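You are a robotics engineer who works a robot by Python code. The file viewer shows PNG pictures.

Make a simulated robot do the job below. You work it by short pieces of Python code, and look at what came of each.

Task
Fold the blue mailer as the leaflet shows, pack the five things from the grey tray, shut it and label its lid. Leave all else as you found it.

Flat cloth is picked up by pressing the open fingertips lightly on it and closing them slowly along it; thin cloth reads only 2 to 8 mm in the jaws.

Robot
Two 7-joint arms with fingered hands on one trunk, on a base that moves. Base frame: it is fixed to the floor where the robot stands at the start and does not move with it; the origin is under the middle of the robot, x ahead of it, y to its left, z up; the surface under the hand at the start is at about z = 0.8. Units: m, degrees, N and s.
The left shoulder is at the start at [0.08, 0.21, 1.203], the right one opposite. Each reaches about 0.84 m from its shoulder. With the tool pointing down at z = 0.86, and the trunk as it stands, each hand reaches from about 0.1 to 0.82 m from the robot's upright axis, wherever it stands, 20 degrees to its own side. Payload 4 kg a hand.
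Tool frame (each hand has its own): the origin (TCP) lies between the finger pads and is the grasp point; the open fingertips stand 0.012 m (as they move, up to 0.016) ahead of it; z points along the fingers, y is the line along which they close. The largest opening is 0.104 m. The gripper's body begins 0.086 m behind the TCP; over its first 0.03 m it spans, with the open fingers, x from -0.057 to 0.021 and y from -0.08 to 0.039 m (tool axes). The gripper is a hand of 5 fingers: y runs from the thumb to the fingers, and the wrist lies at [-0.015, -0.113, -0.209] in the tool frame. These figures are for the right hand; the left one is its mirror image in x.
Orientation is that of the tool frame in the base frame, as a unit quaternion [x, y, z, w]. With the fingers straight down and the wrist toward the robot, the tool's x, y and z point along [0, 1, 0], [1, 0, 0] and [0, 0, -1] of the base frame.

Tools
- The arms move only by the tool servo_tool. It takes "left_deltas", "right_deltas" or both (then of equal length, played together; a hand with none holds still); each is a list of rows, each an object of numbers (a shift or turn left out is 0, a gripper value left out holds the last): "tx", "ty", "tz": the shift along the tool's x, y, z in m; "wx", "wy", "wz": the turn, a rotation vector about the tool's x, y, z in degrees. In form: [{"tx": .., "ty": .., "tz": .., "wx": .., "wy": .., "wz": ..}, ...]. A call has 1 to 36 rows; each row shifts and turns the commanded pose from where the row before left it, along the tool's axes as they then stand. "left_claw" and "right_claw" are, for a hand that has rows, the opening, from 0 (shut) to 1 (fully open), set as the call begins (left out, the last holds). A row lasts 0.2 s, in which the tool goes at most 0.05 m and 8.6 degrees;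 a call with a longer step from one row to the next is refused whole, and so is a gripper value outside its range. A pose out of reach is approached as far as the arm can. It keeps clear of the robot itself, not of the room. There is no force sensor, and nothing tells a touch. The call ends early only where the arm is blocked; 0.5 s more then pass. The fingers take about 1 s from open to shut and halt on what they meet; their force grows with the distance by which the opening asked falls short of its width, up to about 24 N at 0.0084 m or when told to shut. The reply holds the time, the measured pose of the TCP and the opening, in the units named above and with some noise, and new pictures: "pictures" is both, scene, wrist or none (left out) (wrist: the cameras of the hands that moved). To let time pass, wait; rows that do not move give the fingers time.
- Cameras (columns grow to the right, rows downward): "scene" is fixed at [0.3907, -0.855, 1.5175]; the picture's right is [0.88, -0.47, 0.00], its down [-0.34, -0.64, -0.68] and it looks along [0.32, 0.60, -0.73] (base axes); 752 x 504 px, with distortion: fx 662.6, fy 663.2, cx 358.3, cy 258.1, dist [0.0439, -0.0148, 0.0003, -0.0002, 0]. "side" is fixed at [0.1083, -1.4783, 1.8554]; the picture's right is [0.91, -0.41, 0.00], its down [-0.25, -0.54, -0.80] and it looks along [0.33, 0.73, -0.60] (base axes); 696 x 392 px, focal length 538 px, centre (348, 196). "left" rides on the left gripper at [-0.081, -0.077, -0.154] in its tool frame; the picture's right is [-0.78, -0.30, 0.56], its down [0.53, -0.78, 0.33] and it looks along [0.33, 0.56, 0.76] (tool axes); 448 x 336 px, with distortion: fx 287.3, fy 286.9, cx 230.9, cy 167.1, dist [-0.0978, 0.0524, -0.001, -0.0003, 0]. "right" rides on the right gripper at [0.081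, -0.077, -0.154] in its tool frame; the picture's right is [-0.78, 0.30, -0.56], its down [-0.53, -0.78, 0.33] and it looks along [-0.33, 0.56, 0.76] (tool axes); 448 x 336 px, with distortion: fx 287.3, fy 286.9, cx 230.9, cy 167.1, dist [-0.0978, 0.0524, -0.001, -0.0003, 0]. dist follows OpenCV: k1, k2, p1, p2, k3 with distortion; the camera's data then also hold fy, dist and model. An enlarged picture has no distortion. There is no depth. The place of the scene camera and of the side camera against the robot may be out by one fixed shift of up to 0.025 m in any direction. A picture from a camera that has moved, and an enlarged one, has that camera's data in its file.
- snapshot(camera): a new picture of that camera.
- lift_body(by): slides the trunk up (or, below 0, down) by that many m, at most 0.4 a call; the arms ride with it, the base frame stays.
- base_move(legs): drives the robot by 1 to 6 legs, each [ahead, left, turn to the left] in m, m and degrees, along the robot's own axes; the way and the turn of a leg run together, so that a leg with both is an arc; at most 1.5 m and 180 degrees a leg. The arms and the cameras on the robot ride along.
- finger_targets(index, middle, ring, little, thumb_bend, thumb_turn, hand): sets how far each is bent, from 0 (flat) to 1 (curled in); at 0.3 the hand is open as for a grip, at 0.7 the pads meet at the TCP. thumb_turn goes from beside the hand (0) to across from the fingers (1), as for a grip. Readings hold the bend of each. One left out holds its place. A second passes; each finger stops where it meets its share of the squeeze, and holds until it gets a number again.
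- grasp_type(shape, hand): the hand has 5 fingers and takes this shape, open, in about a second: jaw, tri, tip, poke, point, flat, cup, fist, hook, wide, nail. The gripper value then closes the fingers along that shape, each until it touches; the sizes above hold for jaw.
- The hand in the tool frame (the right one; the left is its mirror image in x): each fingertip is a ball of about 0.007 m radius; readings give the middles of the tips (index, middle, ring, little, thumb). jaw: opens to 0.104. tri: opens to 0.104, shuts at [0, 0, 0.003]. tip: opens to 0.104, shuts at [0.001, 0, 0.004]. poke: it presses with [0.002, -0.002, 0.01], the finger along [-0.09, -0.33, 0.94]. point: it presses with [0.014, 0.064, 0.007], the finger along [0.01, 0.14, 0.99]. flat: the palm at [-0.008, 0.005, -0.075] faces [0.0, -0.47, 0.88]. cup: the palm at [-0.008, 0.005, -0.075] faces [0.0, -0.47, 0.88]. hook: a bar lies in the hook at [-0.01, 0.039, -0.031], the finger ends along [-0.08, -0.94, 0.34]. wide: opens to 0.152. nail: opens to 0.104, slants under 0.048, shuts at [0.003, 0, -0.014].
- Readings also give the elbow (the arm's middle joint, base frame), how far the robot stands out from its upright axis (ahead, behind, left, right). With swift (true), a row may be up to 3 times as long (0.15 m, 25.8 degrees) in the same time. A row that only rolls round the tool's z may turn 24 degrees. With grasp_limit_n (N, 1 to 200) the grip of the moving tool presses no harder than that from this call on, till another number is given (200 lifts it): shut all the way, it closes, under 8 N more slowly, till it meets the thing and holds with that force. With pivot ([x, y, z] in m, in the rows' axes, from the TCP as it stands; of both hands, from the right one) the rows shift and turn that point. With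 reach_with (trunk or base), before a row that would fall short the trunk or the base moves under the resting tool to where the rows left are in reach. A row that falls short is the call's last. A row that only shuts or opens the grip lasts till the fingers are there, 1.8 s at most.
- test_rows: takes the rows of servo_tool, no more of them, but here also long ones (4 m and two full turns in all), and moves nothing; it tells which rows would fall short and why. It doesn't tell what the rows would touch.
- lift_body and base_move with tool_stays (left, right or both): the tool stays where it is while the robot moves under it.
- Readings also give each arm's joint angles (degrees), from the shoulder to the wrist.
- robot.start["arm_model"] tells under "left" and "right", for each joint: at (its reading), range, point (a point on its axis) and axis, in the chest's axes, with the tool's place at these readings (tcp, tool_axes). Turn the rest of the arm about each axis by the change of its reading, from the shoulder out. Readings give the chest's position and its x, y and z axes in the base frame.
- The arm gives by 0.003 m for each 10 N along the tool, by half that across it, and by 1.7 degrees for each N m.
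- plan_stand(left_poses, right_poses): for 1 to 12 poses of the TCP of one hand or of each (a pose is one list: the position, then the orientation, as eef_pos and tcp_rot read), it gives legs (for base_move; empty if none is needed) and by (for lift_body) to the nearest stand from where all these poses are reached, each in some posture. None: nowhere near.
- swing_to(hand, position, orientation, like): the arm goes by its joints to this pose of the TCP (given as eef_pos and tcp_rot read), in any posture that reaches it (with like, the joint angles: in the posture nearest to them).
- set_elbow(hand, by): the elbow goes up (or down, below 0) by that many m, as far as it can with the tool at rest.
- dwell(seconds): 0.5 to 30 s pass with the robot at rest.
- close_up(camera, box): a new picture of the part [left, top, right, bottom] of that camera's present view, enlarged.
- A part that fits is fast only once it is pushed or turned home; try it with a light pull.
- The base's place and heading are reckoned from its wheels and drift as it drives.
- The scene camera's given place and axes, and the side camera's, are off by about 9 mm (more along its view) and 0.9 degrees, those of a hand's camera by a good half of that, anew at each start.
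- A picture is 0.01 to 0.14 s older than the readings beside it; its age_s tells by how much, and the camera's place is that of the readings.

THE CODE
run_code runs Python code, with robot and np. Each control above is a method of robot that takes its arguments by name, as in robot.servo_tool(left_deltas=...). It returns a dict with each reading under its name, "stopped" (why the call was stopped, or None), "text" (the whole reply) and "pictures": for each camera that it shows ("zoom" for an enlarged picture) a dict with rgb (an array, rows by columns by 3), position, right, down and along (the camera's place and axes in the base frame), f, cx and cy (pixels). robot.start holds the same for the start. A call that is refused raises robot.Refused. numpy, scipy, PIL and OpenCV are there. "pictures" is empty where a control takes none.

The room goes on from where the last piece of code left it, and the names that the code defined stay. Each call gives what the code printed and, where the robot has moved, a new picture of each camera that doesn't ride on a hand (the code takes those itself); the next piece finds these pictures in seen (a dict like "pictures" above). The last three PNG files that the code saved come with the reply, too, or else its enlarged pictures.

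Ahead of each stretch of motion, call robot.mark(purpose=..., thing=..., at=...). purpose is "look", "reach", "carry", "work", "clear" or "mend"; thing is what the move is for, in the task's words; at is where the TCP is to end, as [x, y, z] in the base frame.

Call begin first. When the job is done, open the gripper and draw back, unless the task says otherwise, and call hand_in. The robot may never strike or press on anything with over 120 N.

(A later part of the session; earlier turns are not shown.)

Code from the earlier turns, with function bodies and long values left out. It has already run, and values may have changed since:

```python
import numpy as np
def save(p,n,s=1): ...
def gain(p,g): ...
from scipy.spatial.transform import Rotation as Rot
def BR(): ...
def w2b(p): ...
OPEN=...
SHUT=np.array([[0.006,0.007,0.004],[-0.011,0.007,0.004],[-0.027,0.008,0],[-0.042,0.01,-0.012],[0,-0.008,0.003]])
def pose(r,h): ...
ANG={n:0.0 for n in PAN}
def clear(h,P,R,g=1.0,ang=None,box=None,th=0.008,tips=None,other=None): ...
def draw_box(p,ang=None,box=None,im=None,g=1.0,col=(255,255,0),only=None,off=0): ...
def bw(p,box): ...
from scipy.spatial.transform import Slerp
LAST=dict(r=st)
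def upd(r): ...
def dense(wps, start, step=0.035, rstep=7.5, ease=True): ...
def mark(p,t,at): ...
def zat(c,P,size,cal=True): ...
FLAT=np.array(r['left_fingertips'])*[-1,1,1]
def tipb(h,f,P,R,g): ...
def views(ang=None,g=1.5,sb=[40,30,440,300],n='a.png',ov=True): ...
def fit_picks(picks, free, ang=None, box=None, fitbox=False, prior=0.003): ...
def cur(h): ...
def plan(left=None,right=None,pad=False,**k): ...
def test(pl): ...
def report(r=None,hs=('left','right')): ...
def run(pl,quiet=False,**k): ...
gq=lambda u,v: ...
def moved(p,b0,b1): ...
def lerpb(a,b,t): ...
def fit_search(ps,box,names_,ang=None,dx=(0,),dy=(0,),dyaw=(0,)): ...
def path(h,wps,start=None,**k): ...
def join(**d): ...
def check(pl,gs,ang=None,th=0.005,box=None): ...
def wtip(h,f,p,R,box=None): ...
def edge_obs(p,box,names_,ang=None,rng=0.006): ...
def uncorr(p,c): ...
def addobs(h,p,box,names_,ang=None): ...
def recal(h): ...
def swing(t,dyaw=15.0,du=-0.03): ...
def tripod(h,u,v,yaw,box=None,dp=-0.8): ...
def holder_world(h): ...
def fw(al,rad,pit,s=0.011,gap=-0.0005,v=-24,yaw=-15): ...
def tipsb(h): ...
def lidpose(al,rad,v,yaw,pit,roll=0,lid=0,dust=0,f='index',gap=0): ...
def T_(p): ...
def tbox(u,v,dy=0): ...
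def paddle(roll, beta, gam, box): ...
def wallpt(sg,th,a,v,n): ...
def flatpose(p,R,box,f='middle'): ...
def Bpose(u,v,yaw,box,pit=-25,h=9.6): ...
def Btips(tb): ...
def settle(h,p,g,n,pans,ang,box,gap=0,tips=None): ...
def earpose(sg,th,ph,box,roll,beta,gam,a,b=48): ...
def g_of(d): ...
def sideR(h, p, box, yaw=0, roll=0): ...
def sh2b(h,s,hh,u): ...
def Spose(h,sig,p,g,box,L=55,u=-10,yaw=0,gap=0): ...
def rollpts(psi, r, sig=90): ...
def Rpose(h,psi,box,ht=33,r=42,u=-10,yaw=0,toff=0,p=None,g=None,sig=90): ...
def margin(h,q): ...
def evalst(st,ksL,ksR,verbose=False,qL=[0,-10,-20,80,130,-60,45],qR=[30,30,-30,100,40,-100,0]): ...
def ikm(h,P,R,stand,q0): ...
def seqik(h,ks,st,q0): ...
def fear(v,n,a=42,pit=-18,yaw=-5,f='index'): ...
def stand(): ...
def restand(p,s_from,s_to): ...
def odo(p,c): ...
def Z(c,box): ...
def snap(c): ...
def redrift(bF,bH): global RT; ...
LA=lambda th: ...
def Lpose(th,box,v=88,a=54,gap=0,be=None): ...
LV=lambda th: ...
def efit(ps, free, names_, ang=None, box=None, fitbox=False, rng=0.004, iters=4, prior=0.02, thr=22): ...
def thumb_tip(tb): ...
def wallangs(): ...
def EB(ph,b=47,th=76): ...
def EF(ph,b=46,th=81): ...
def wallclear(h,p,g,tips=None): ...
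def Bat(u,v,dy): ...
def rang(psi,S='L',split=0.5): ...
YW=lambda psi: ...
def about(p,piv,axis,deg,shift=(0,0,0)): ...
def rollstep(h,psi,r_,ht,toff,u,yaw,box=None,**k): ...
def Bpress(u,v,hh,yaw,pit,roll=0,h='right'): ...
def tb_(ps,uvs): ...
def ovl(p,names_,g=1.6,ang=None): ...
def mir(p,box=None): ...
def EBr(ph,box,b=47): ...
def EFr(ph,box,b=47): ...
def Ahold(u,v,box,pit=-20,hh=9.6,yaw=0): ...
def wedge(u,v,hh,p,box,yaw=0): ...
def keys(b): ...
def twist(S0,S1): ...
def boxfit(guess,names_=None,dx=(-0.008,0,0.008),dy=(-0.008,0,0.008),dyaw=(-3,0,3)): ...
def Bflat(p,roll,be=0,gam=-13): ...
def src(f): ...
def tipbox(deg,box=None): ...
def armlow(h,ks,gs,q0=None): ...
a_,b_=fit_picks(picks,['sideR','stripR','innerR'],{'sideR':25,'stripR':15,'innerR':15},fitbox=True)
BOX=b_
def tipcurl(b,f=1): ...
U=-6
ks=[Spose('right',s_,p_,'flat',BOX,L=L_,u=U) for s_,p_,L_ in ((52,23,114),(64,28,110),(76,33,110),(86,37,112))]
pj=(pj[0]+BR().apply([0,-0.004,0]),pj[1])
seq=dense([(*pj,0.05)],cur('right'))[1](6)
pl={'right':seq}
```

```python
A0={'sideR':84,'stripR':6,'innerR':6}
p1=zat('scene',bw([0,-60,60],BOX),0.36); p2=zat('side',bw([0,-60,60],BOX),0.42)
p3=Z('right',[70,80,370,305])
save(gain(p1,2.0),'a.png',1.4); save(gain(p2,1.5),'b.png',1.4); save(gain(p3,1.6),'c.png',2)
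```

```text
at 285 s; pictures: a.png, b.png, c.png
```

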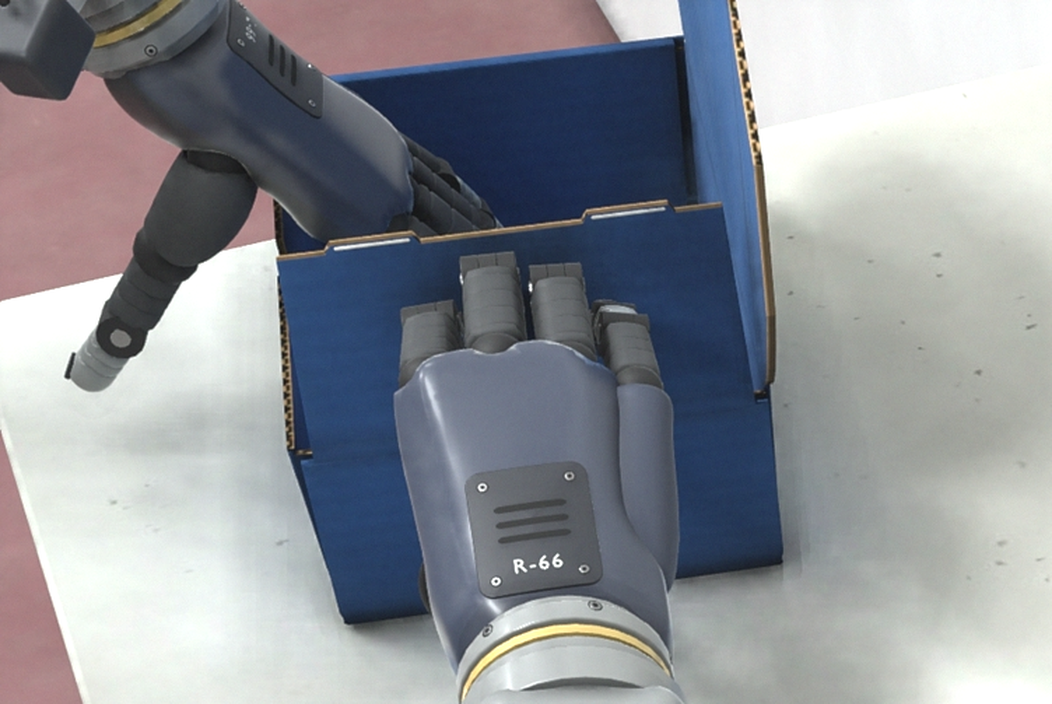

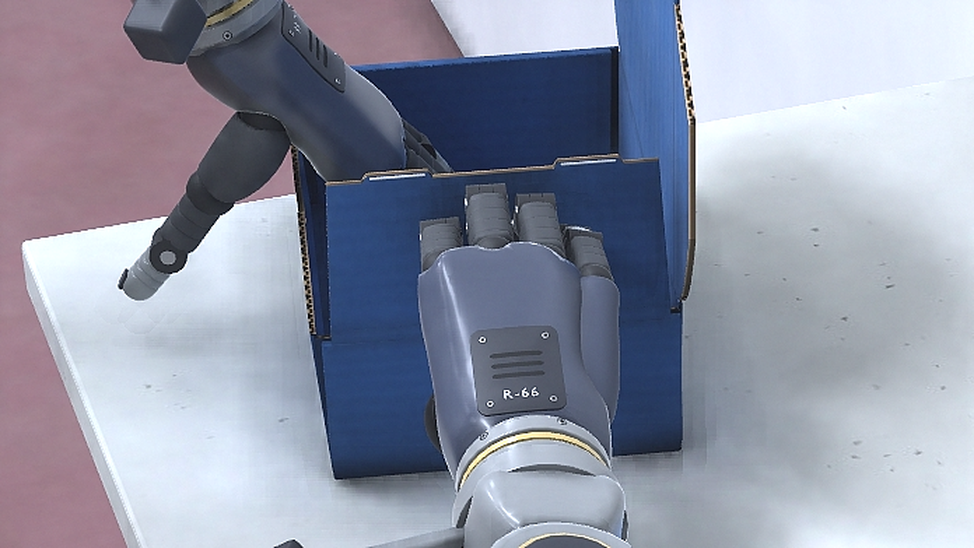

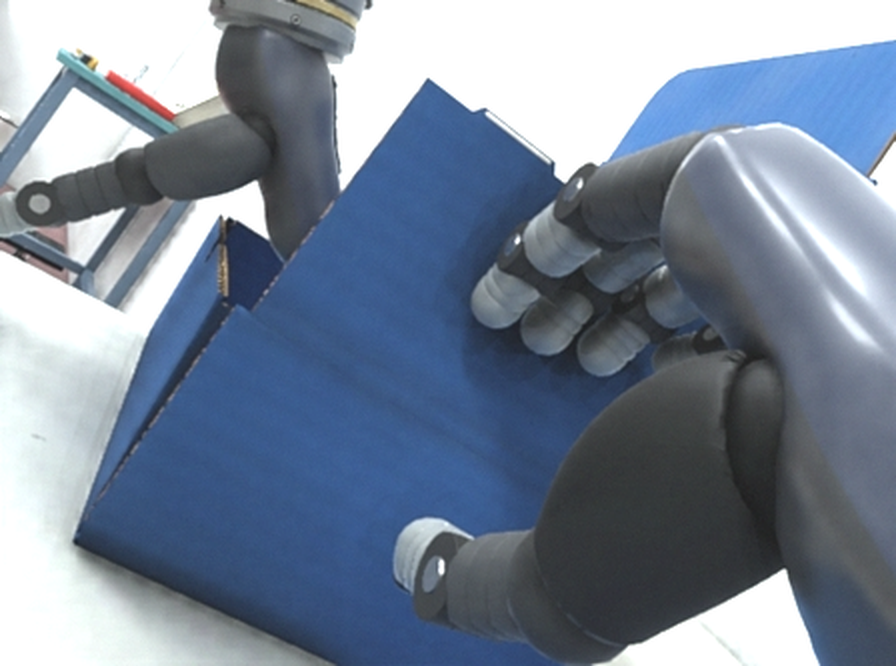

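```python
s=1.4
picks=[(p1,np.array([279,257])/s,'innerR',(-68.5,-262),None),(p1,np.array([722,204])/s,'innerR',(68.5,-262),None),
(p2,np.array([327,183])/s,'innerR',(-68.5,-262),None),(p2,np.array([659,159])/s,'innerR',(68.5,-262),None),
(p3,np.array([429,79])/2,'innerR',(-68.5,-262),None),
(p1,np.array([300,453])/s,'sideR',(-75.5,-186.5),None),(p1,np.array([769,400])/s,'sideR',(75.5,-186.5),None),
(p2,np.array([322,340])/s,'sideR',(-75.5,-186.5),None),(p2,np.array([681,312])/s,'sideR',(75.5,-186.5),None),
(p3,np.array([237,305])/2,'sideR',(-75.5,-186.5),None),(p3,np.array([77,540])/2,'sideR',(-75.5,-115.5),None),
(p2,np.array([335,475])/s,'sideR',(-75.5,-115.5),None),(p2,np.array([681,448])/s,'sideR',(75.5,-115.5),None),
(p1,np.array([343,619])/s,'sideR',(-75.5,-115.5),None),(p1,np.array([782,559])/s,'sideR',(75.5,-115.5),None),
(p1,np.array([290,449])/s,'front',(-145,-112),None),(p2,np.array([313,334])/s,'front',(-145,-112),None),(p3,np.array([225,295])/2,'front',(-145,-112),None),
(p1,np.array([500,57])/s,'sideL',(-75,186.5,0),(75,186.5,0)),(p2,np.array([500,55])/s,'sideL',(-75,186.5,0),(75,186.5,0))]
a_,b_=fit_picks(picks,['sideR','stripR','innerR','front'],A0,fitbox=True)
print(np.round(w2b(b_['c'])*1000,1))
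save(draw_box(p1,a_,b_,g=2.0),'a.png',1.3); save(draw_box(p2,a_,b_,g=1.6),'b.png',1.3); save(draw_box(p3,a_,b_,g=1.4),'c.png',2)
```

```text
{'sideR': 87.3, 'stripR': 1.3, 'innerR': 0.0, 'front': 85.6} res [-1.1  0.3  0.2  0.2 -0.1 -0.1 -0.9  0.4  0.2 -0.1  0.1  0.1  1.5 -0.5 -0.8 -0.1 -0.6 -0.9 -0.5  0.7  0.7 -0.6  0.5  0.5 -0.7  0.4  0.1  1.9 -0.9
 -0.6  1.3 -0.4  0.2 -1.3  0.4  0.   0.4  0.   0.2 -0.4 -0.  -0.1  0.5 -0.5 -0.4 -0.2  0.7  0.9 -0.8  0.9  1.1  1.2 -0.5 -0.3 -0.7 -0.6] {'c': array([0.6278, 0.0948, 0.8   ]), 'yaw': np.float64(-15.913922854249986)}
[-0.  0.  0.]
at 285 s; pictures: a.png, b.png, c.png
```

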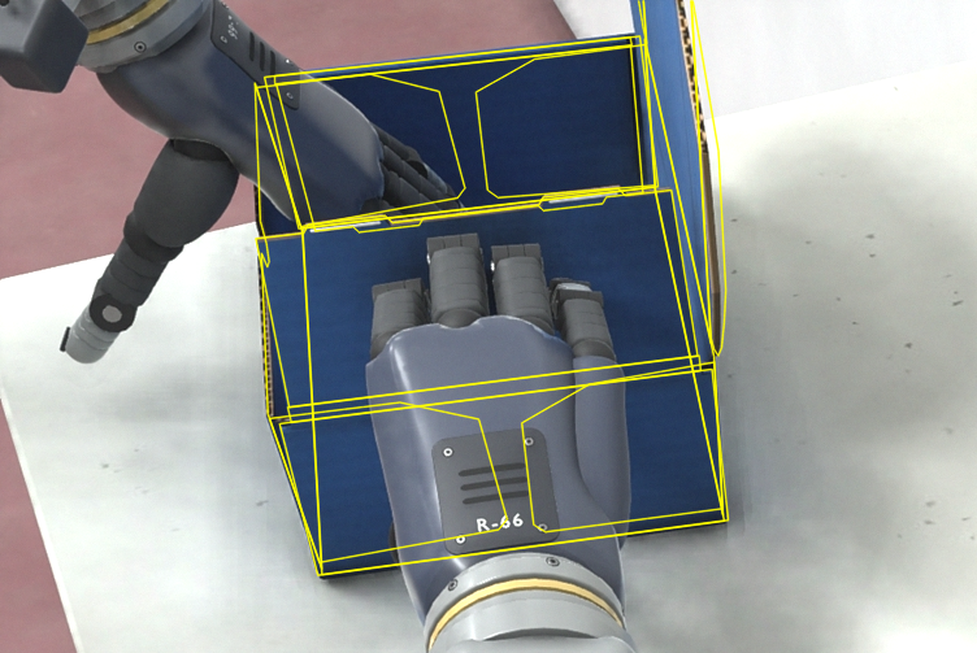

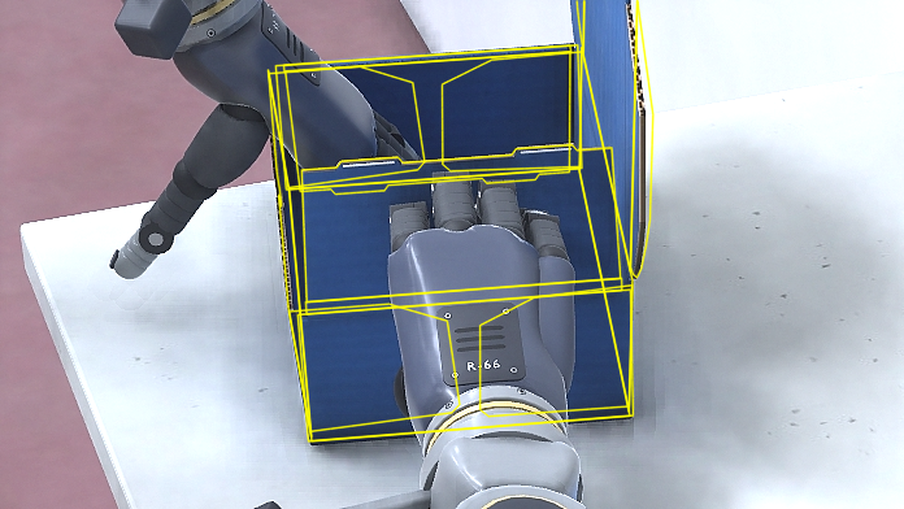

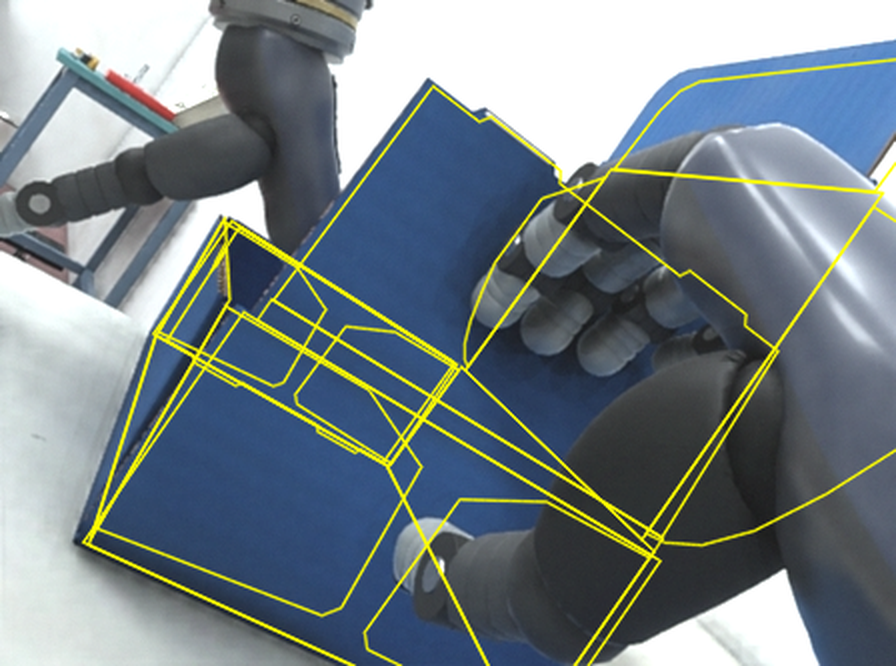

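```python
BOX=b_; ANG['front']=85.6; ANG['lid']=1.5; ANG['sideR']=90
U=-6
RS=[(6,33,33,58,.55),(22,35,33,59,.55),(40,36,33,59,.55),(60,38,42,None,.55),(85,42,40,None,.55),(107,46,38,None,.55)]
ks=[]
for psi,r_,ht,p_,g_ in RS:
    k,g=Rpose('right',psi,BOX,ht,r_,U,0,0,p_,g_); ks.append(k)
    print(psi,tipb('right','middle',*k,g),tipb('right','thumb',*k,g),clear('right',*k,g,rang(psi,'R'),None,0.004,other=holder_world('left')),clear('left',*pose(LAST['r'],'left'),'wide',rang(psi,'R'),None,0.012))
for psi,r_,ht,to in ((125,44,37,2),(143,41,37,2),(160,37,36,1.5)):
    k,g=Rpose('right',psi,BOX,ht,r_,U,0,to)
    print(psi,round(g,2),tipb('right','middle',*k,g),tipb('right','thumb',*k,g),clear('right',*k,g,rang(psi,'R'),None,0.004,other=holder_world('left')))
pl=plan(right=[(*k,0.012) for k in ks]); test(pl)
```

```text
6 [  -6. -120.  112.] [ -17. -160.   52.] ['innerR:index_nail -2'] ['base:middle -2', 'TABLE:middle 1']
22 [  -6. -109.  114.] [ -17. -147.   53.] ['innerR:index_nail -1'] ['base:middle -2', 'TABLE:middle 1']
40 [ -6. -97. 111.] [ -17. -135.   50.] ['innerR:middle_nail -1'] ['base:middle -2', 'TABLE:middle 1']
60 [ -6. -84. 104.] [ -17. -124.   45.] ['earFR:thumb 2', 'sideR:thumb 0', 'innerR:middle_nail -2'] ['base:middle -2', 'TABLE:middle 1']
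85 [ -6. -70.  89.] [ -17. -124.   42.] ['earFR:thumb 3', 'sideR:thumb 0', 'innerR:middle_nail -1'] ['base:middle -2', 'TABLE:middle 1']
107 [ -6. -64.  71.] [ -17. -128.   38.] ['sideR:thumb 4', 'innerR:index -0'] ['base:middle -2', 'TABLE:middle 1']
125 0.44 [ -6. -69.  57.] [ -17. -127.   38.] ['sideR:thumb 3', 'innerR:index -0']
143 0.33 [ -6. -78.  47.] [ -17. -126.   38.] ['sideR:thumb 2', 'innerR:index -0']
160 0.22 [ -6. -88.  41.] [ -17. -126.   37.] ['sideR:thumb 2', 'innerR:index -0']
test: 8 rows; every row is in reach
at 285 s; pictures: scene, side
```

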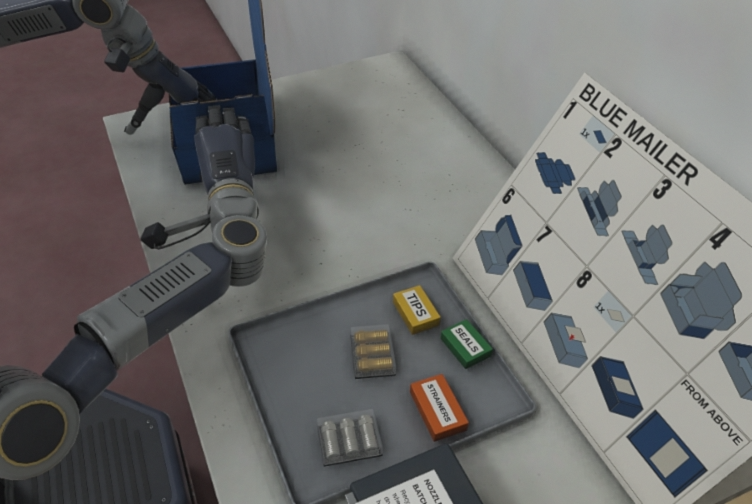

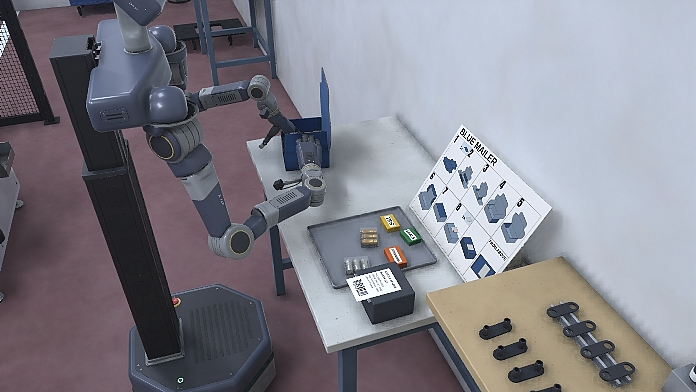

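```python
pl=plan(right=[(*k,0.007) for k in ks[:5]],rstep=5)
mark('work','right inner wall of the blue mailer',ks[4][0])
r=run(pl); print(len(pl['right']),tipsb('left'),tipsb('right'))
p1=zat('scene',bw([0,-60,60],BOX),0.36); p3=Z('right',[40,40,400,310]); p4=snap('left')
A=rang(85,'R')
save(draw_box(p1,A,g=2.0,only=['sideR','stripR','innerR','front']),'a.png',1.3); save(draw_box(p3,A,g=1.4,only=['sideR','stripR','innerR','front']),'b.png',2); save(draw_box(p4,A,g=1.6,only=['sideR','stripR','innerR','front']),'c.png',2)
```

```text
left P [0.5383 0.128  0.8131] err [ 2.4 -2.2  6.7] [-1.  -2.7  0.2] off [-1.9  0.7 -0.2] open 0.1503 bend [0.0, 0.0, 0.0, 0.0, 0.27, 0.97] q [ 80.  41. -91. 109.  39. -84.  11.]
right P [0.5838 0.0027 0.8705] err [ 0.1  1.1 -0.6] [ 0.   0.2 -0.2] off [ 1.1 -1.2  0.5] open 0.0576 bend [0.48, 0.47, 0.48, 0.48, 0.48, 1.0] q [ 28.  39. -80.  77. 115. -34. -80.]
t 287.4 stopped None
10 [[   7.   -9.   10.]
 [  22.   14.    8.]
 [  10.   37.    9.]
 [ -10.   59.   26.]
 [-156.    4.   31.]] [[ -23.  -71.   92.]
 [  -5.  -71.   93.]
 [  11.  -74.   95.]
 [  26.  -81.  104.]
 [ -16. -126.   43.]]
at 287 s; pictures: scene, side, a.png, b.png, c.png
```

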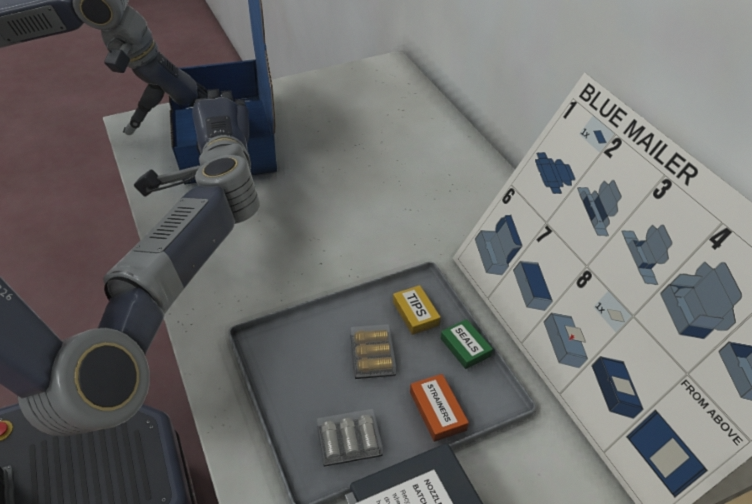

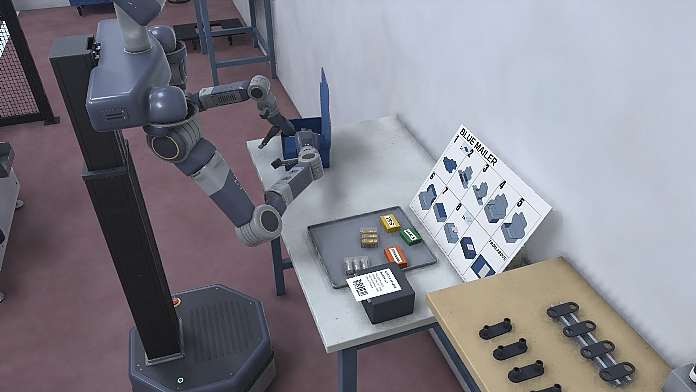

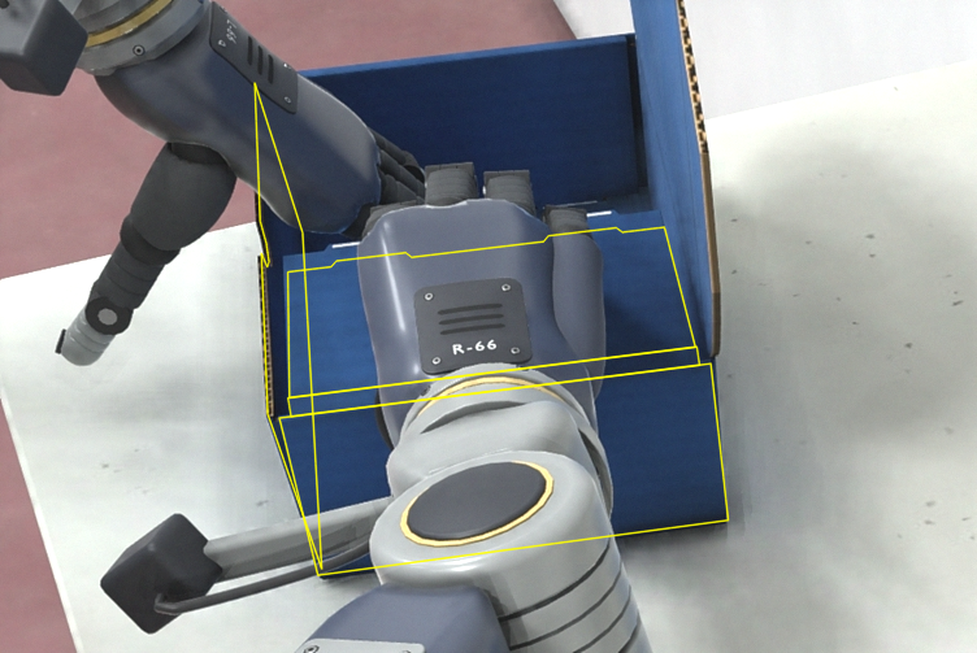

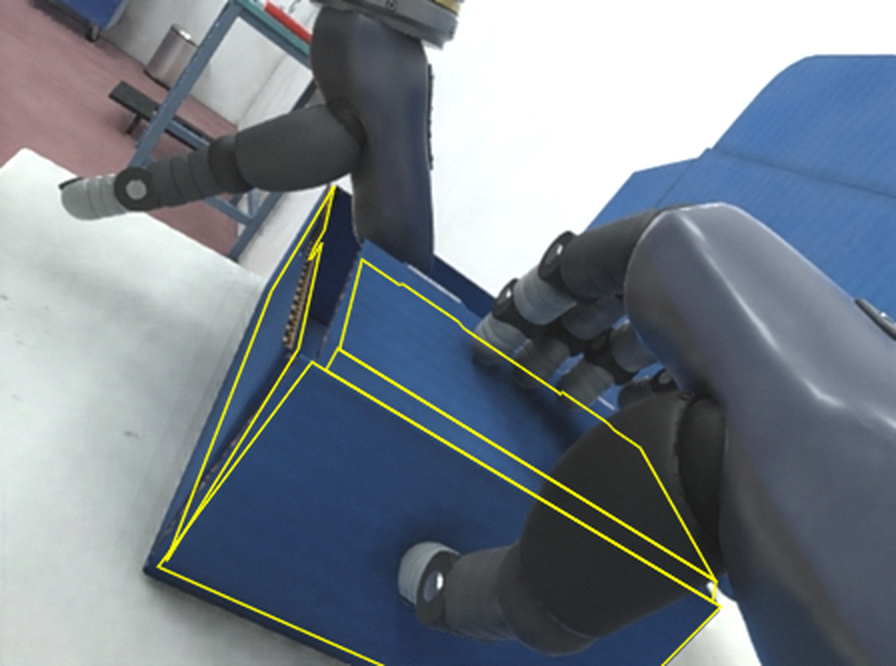

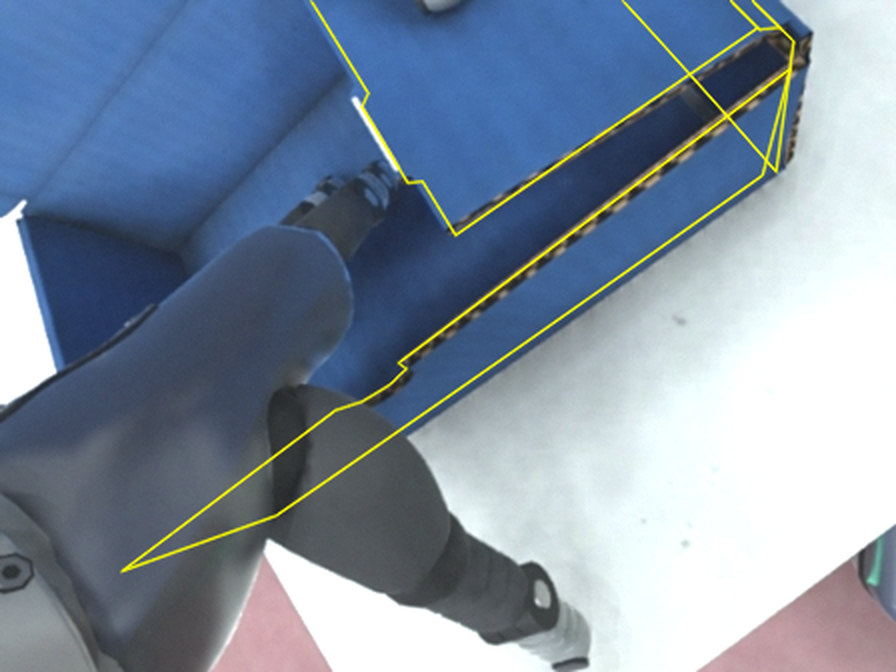

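```python
mark('work','right inner wall of the blue mailer',Rpose('right',160,BOX,36,37,U,0,1.5)[0][0])
r=run(plan(right=[(*ks[5],0.007)],rstep=6),quiet=True); print(tipsb('right')[[0,1,2,4]].tolist())
rollstep('right',125,44,37,2,U,0); rollstep('right',143,41,37,2,U,0)
p1=zat('scene',bw([0,-60,60],BOX),0.36); p3=Z('right',[40,40,400,310]); p4=snap('left')
A=rang(143,'R'); on=['sideR','stripR','innerR','front']
save(draw_box(p1,A,g=2.0,only=on),'a.png',1.3); save(draw_box(p3,A,g=1.4,only=on),'b.png',2); save(gain(Z('left',[150,0,448,220]),1.8),'c.png',2)
```

```text
[[-24.0, -63.0, 72.0], [-7.0, -65.0, 72.0], [10.0, -66.0, 76.0], [-17.0, -129.0, 38.0]]
125 0.44 0.0471 None [[-25.0, -69.0, 60.0], [-8.0, -67.0, 62.0], [10.0, -72.0, 63.0], [-19.0, -125.0, 42.0]]
143 0.33 0.0396 None [[-23.0, -77.0, 49.0], [-6.0, -75.0, 49.0], [11.0, -79.0, 52.0], [-17.0, -125.0, 40.0]]
at 291 s; pictures: scene, side, a.png, b.png, c.png
```

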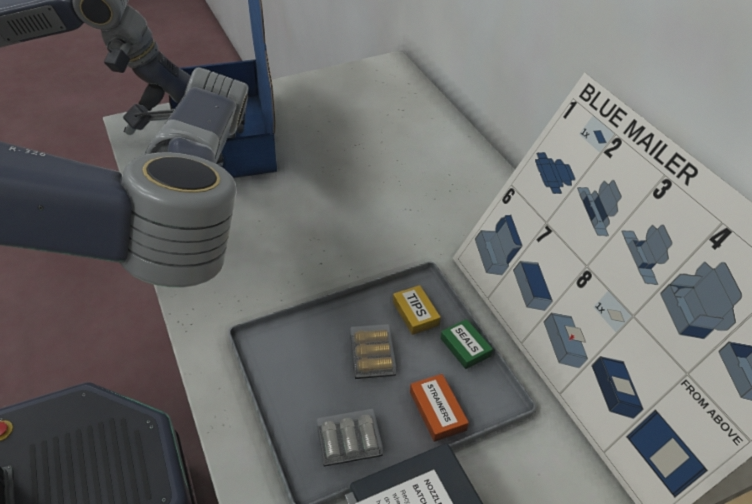

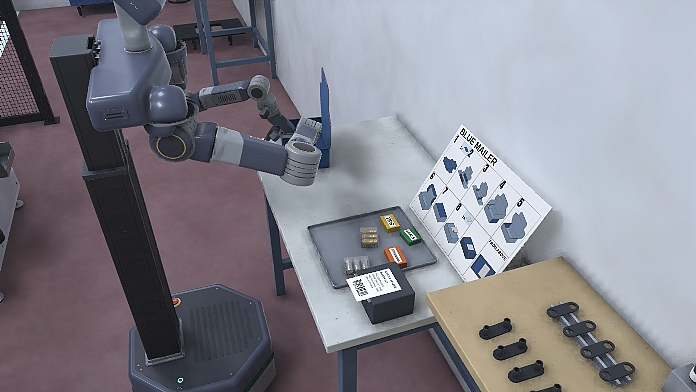

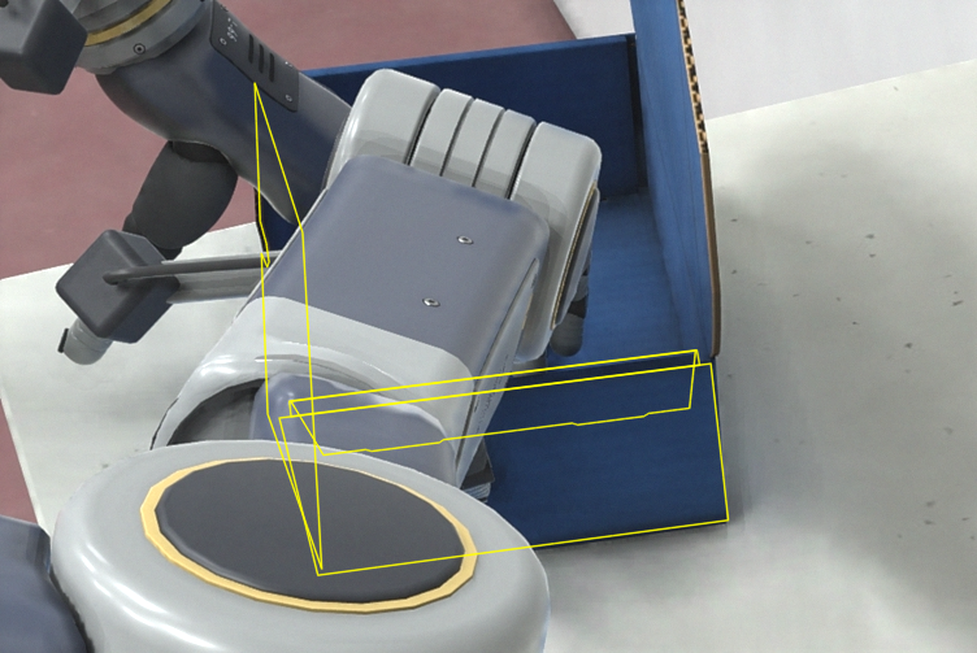

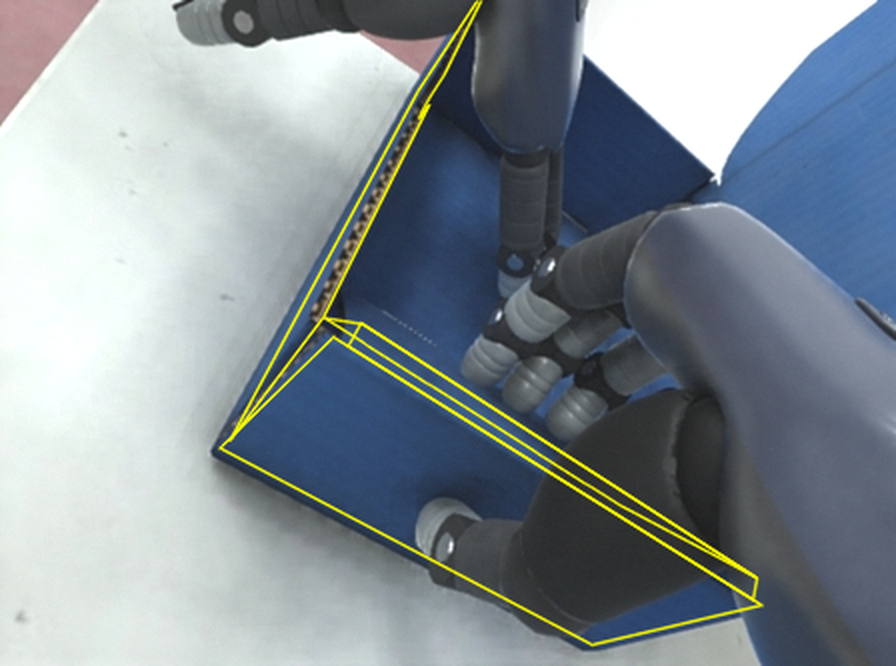

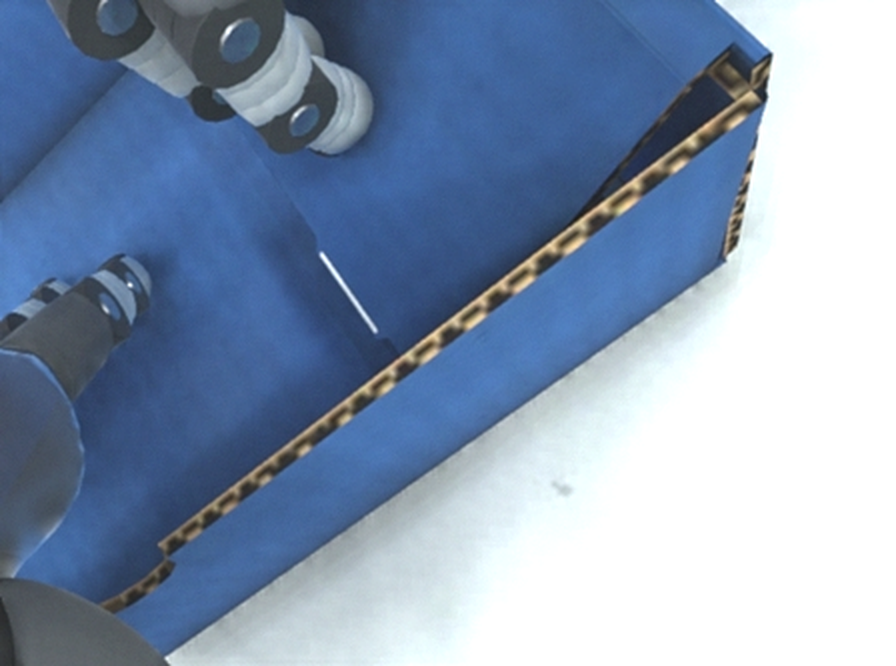

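```python
rollstep('right',160,37,36,1.5,U,0)
pq=(bw([-14,-111.5,33],BOX),sideR('right',0,BOX))
print(clear('right',*pq,0.05,rang(180,'R'),None,0.004,other=holder_world('left')))
r=run(plan(right=[(*pq,0.008)]),right_claw=0,grasp_limit_n=8); print(tipsb('right'),tipsb('left'))
p1=zat('scene',bw([0,-100,50],BOX),0.3); p3=Z('right',[60,60,360,285]); p4=Z('left',[200,0,448,186])
save(gain(p1,2.0),'a.png',1.3); save(gain(p3,1.4),'b.png',2); save(gain(p4,1.8),'c.png',2)
```

```text
160 0.22 0.0342 None [[-24.0, -83.0, 44.0], [-7.0, -83.0, 45.0], [9.0, -84.0, 48.0], [-18.0, -126.0, 40.0]]
['earFR:thumb 0', 'sideR:thumb -2', 'innerR:index -1']
left P [0.5396 0.1269 0.8148] err [ 3.7 -3.3  8.4] [-1.1 -3.2 -0.1] off [-1.9  0.7 -0.2] open 0.1471 bend [0.0, 0.0, 0.0, 0.0, 0.27, 0.97] q [ 80.  41. -91. 109.  38. -84.  11.]
right P [ 0.5838 -0.005   0.8343] err [0.  3.6 1.3] [ 0.2 -0.3  0.2] off [ 1.1 -1.2  0.5] open 0.0253 bend [0.6, 0.6, 0.6, 0.63, 0.61, 1.0] q [   6.   79. -106.   73.   94.  -35.  -18.]
t 292.6 stopped None
[[ -21.  -89.   30.]
 [  -5.  -87.   30.]
 [  11.  -86.   34.]
 [  28.  -89.   46.]
 [ -16. -124.   33.]] [[   5.   -9.   12.]
 [  22.   13.    9.]
 [  12.   34.   14.]
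 [  -8.   58.   28.]
 [-155.    4.   32.]]
at 293 s; pictures: scene, side, a.png, b.png, c.png
```

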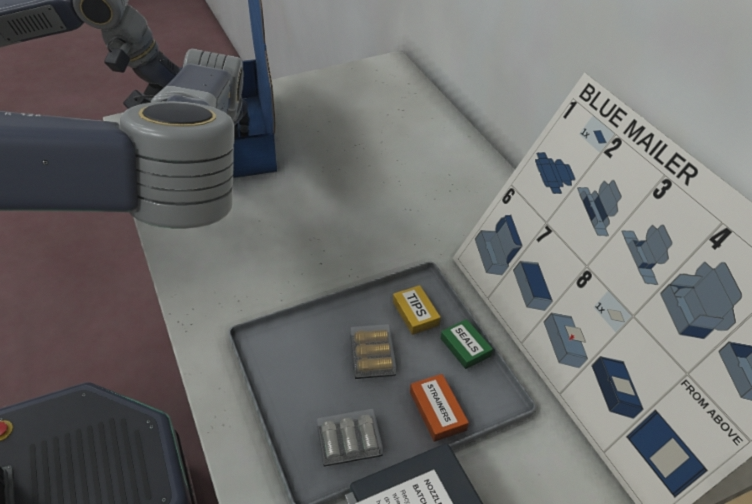

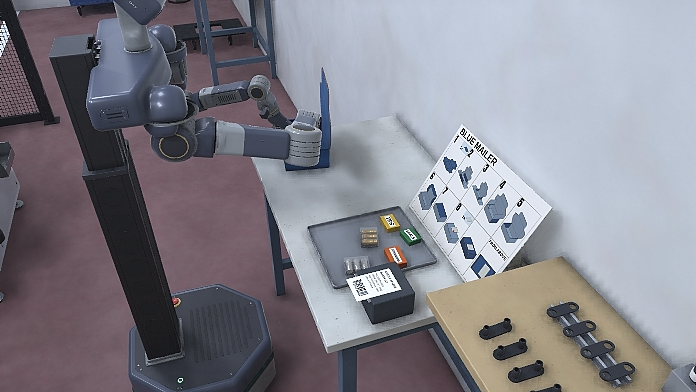

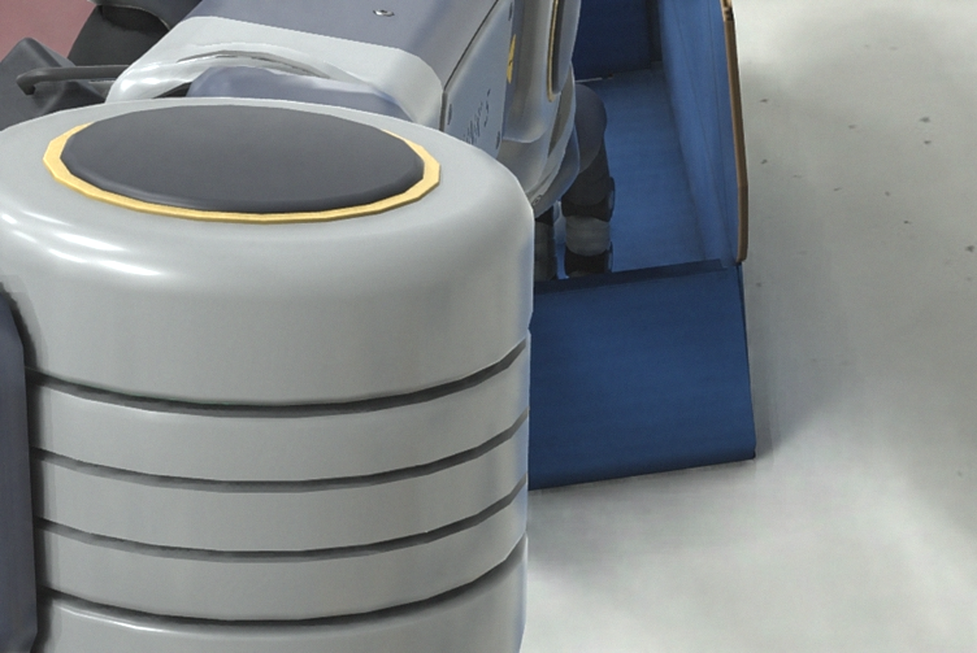

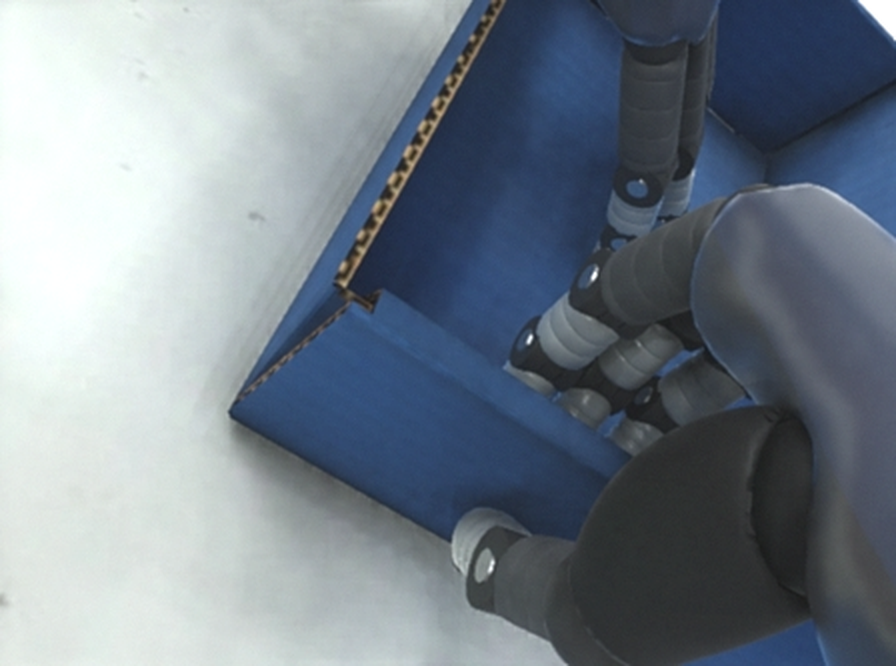

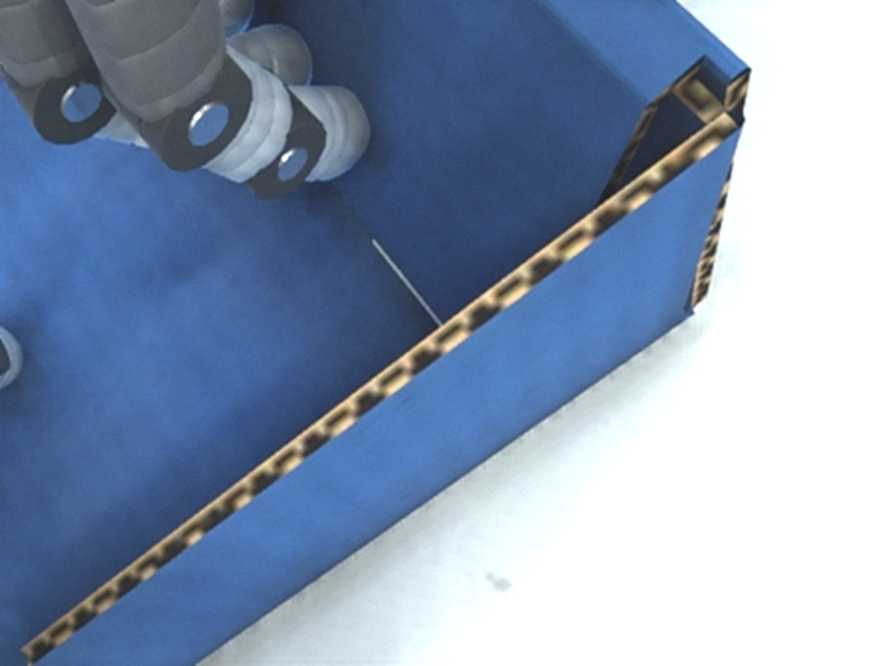

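```python
r=upd(robot.dwell(seconds=0.5)); report(r); print(tipsb('right'))
p4=Z('left',[200,0,448,186]); save(gain(p4,1.8),'c.png',2)
```

```text
left P [0.5396 0.1269 0.8148] err [ 3.7 -3.3  8.4] [-1.1 -3.2 -0.1] off [-1.9  0.7 -0.2] open 0.1471 bend [0.0, 0.0, 0.0, 0.0, 0.27, 0.97] q [ 80.  41. -91. 109.  38. -84.  11.]
right P [ 0.5837 -0.0048  0.8343] err [-0.1  3.8  1.3] [ 0.3 -0.3  0.3] off [ 1.1 -1.2  0.5] open 0.0248 bend [0.61, 0.6, 0.61, 0.65, 0.61, 1.0] q [   6.   79. -106.   73.   94.  -35.  -18.]
t 293.1 stopped None
[[ -22.  -88.   30.]
 [  -4.  -87.   32.]
 [  12.  -88.   35.]
 [  28.  -92.   47.]
 [ -14. -124.   32.]]
at 293 s; pictures: scene, side, c.png
```

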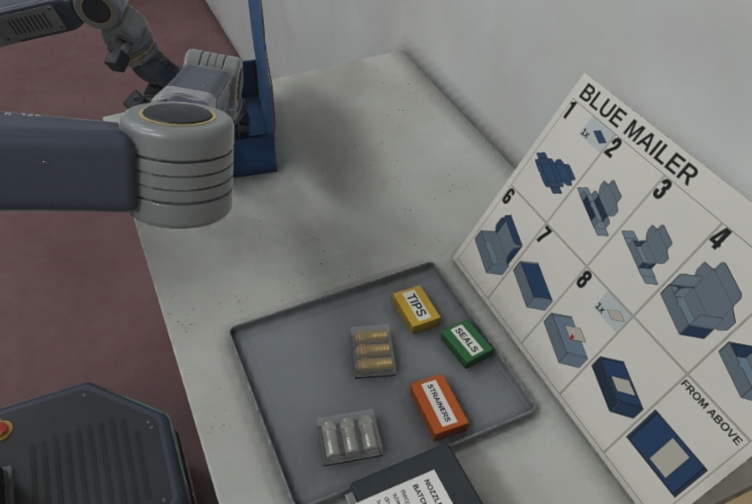

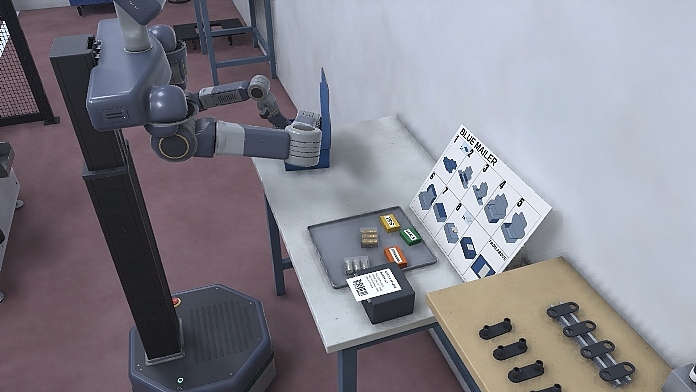

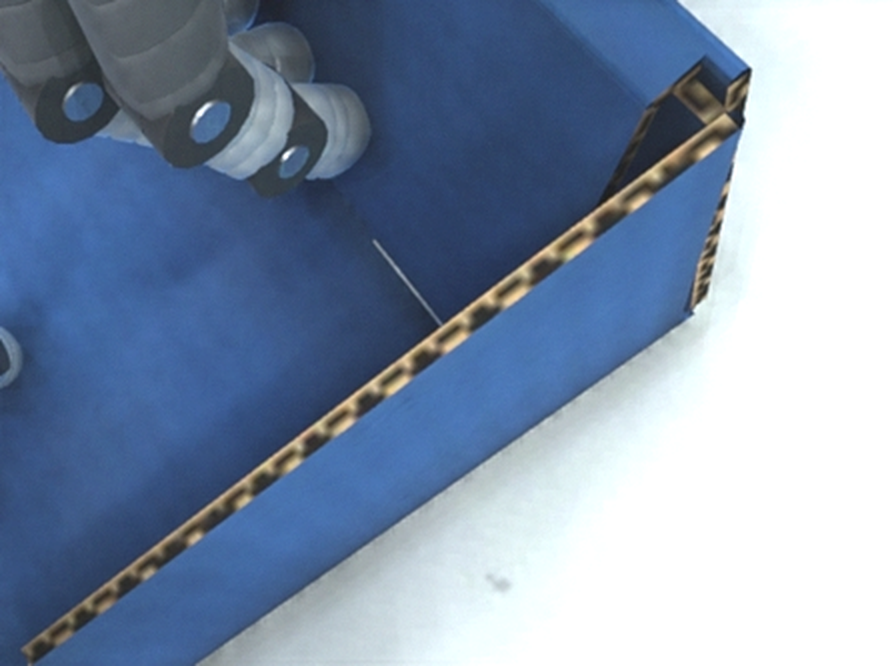

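```python
p5=Z('left',[340,0,448,81]); p6=Z('right',[150,130,230,190])
A={'sideR':90,'stripR':90,'innerR':72}; on=['sideR','stripR','innerR','front','earFR']
save(np.hstack([gain(p5,1.8),draw_box(p5,A,g=1.8,only=on)]),'a.png',1.8); save(np.hstack([gain(p6,1.8),draw_box(p6,A,g=1.8,only=on)]),'b.png',1.8)
save(draw_box(p4,A,g=1.8,only=on),'c.png',2)
```

```text
at 293 s; pictures: a.png, b.png, c.png
```

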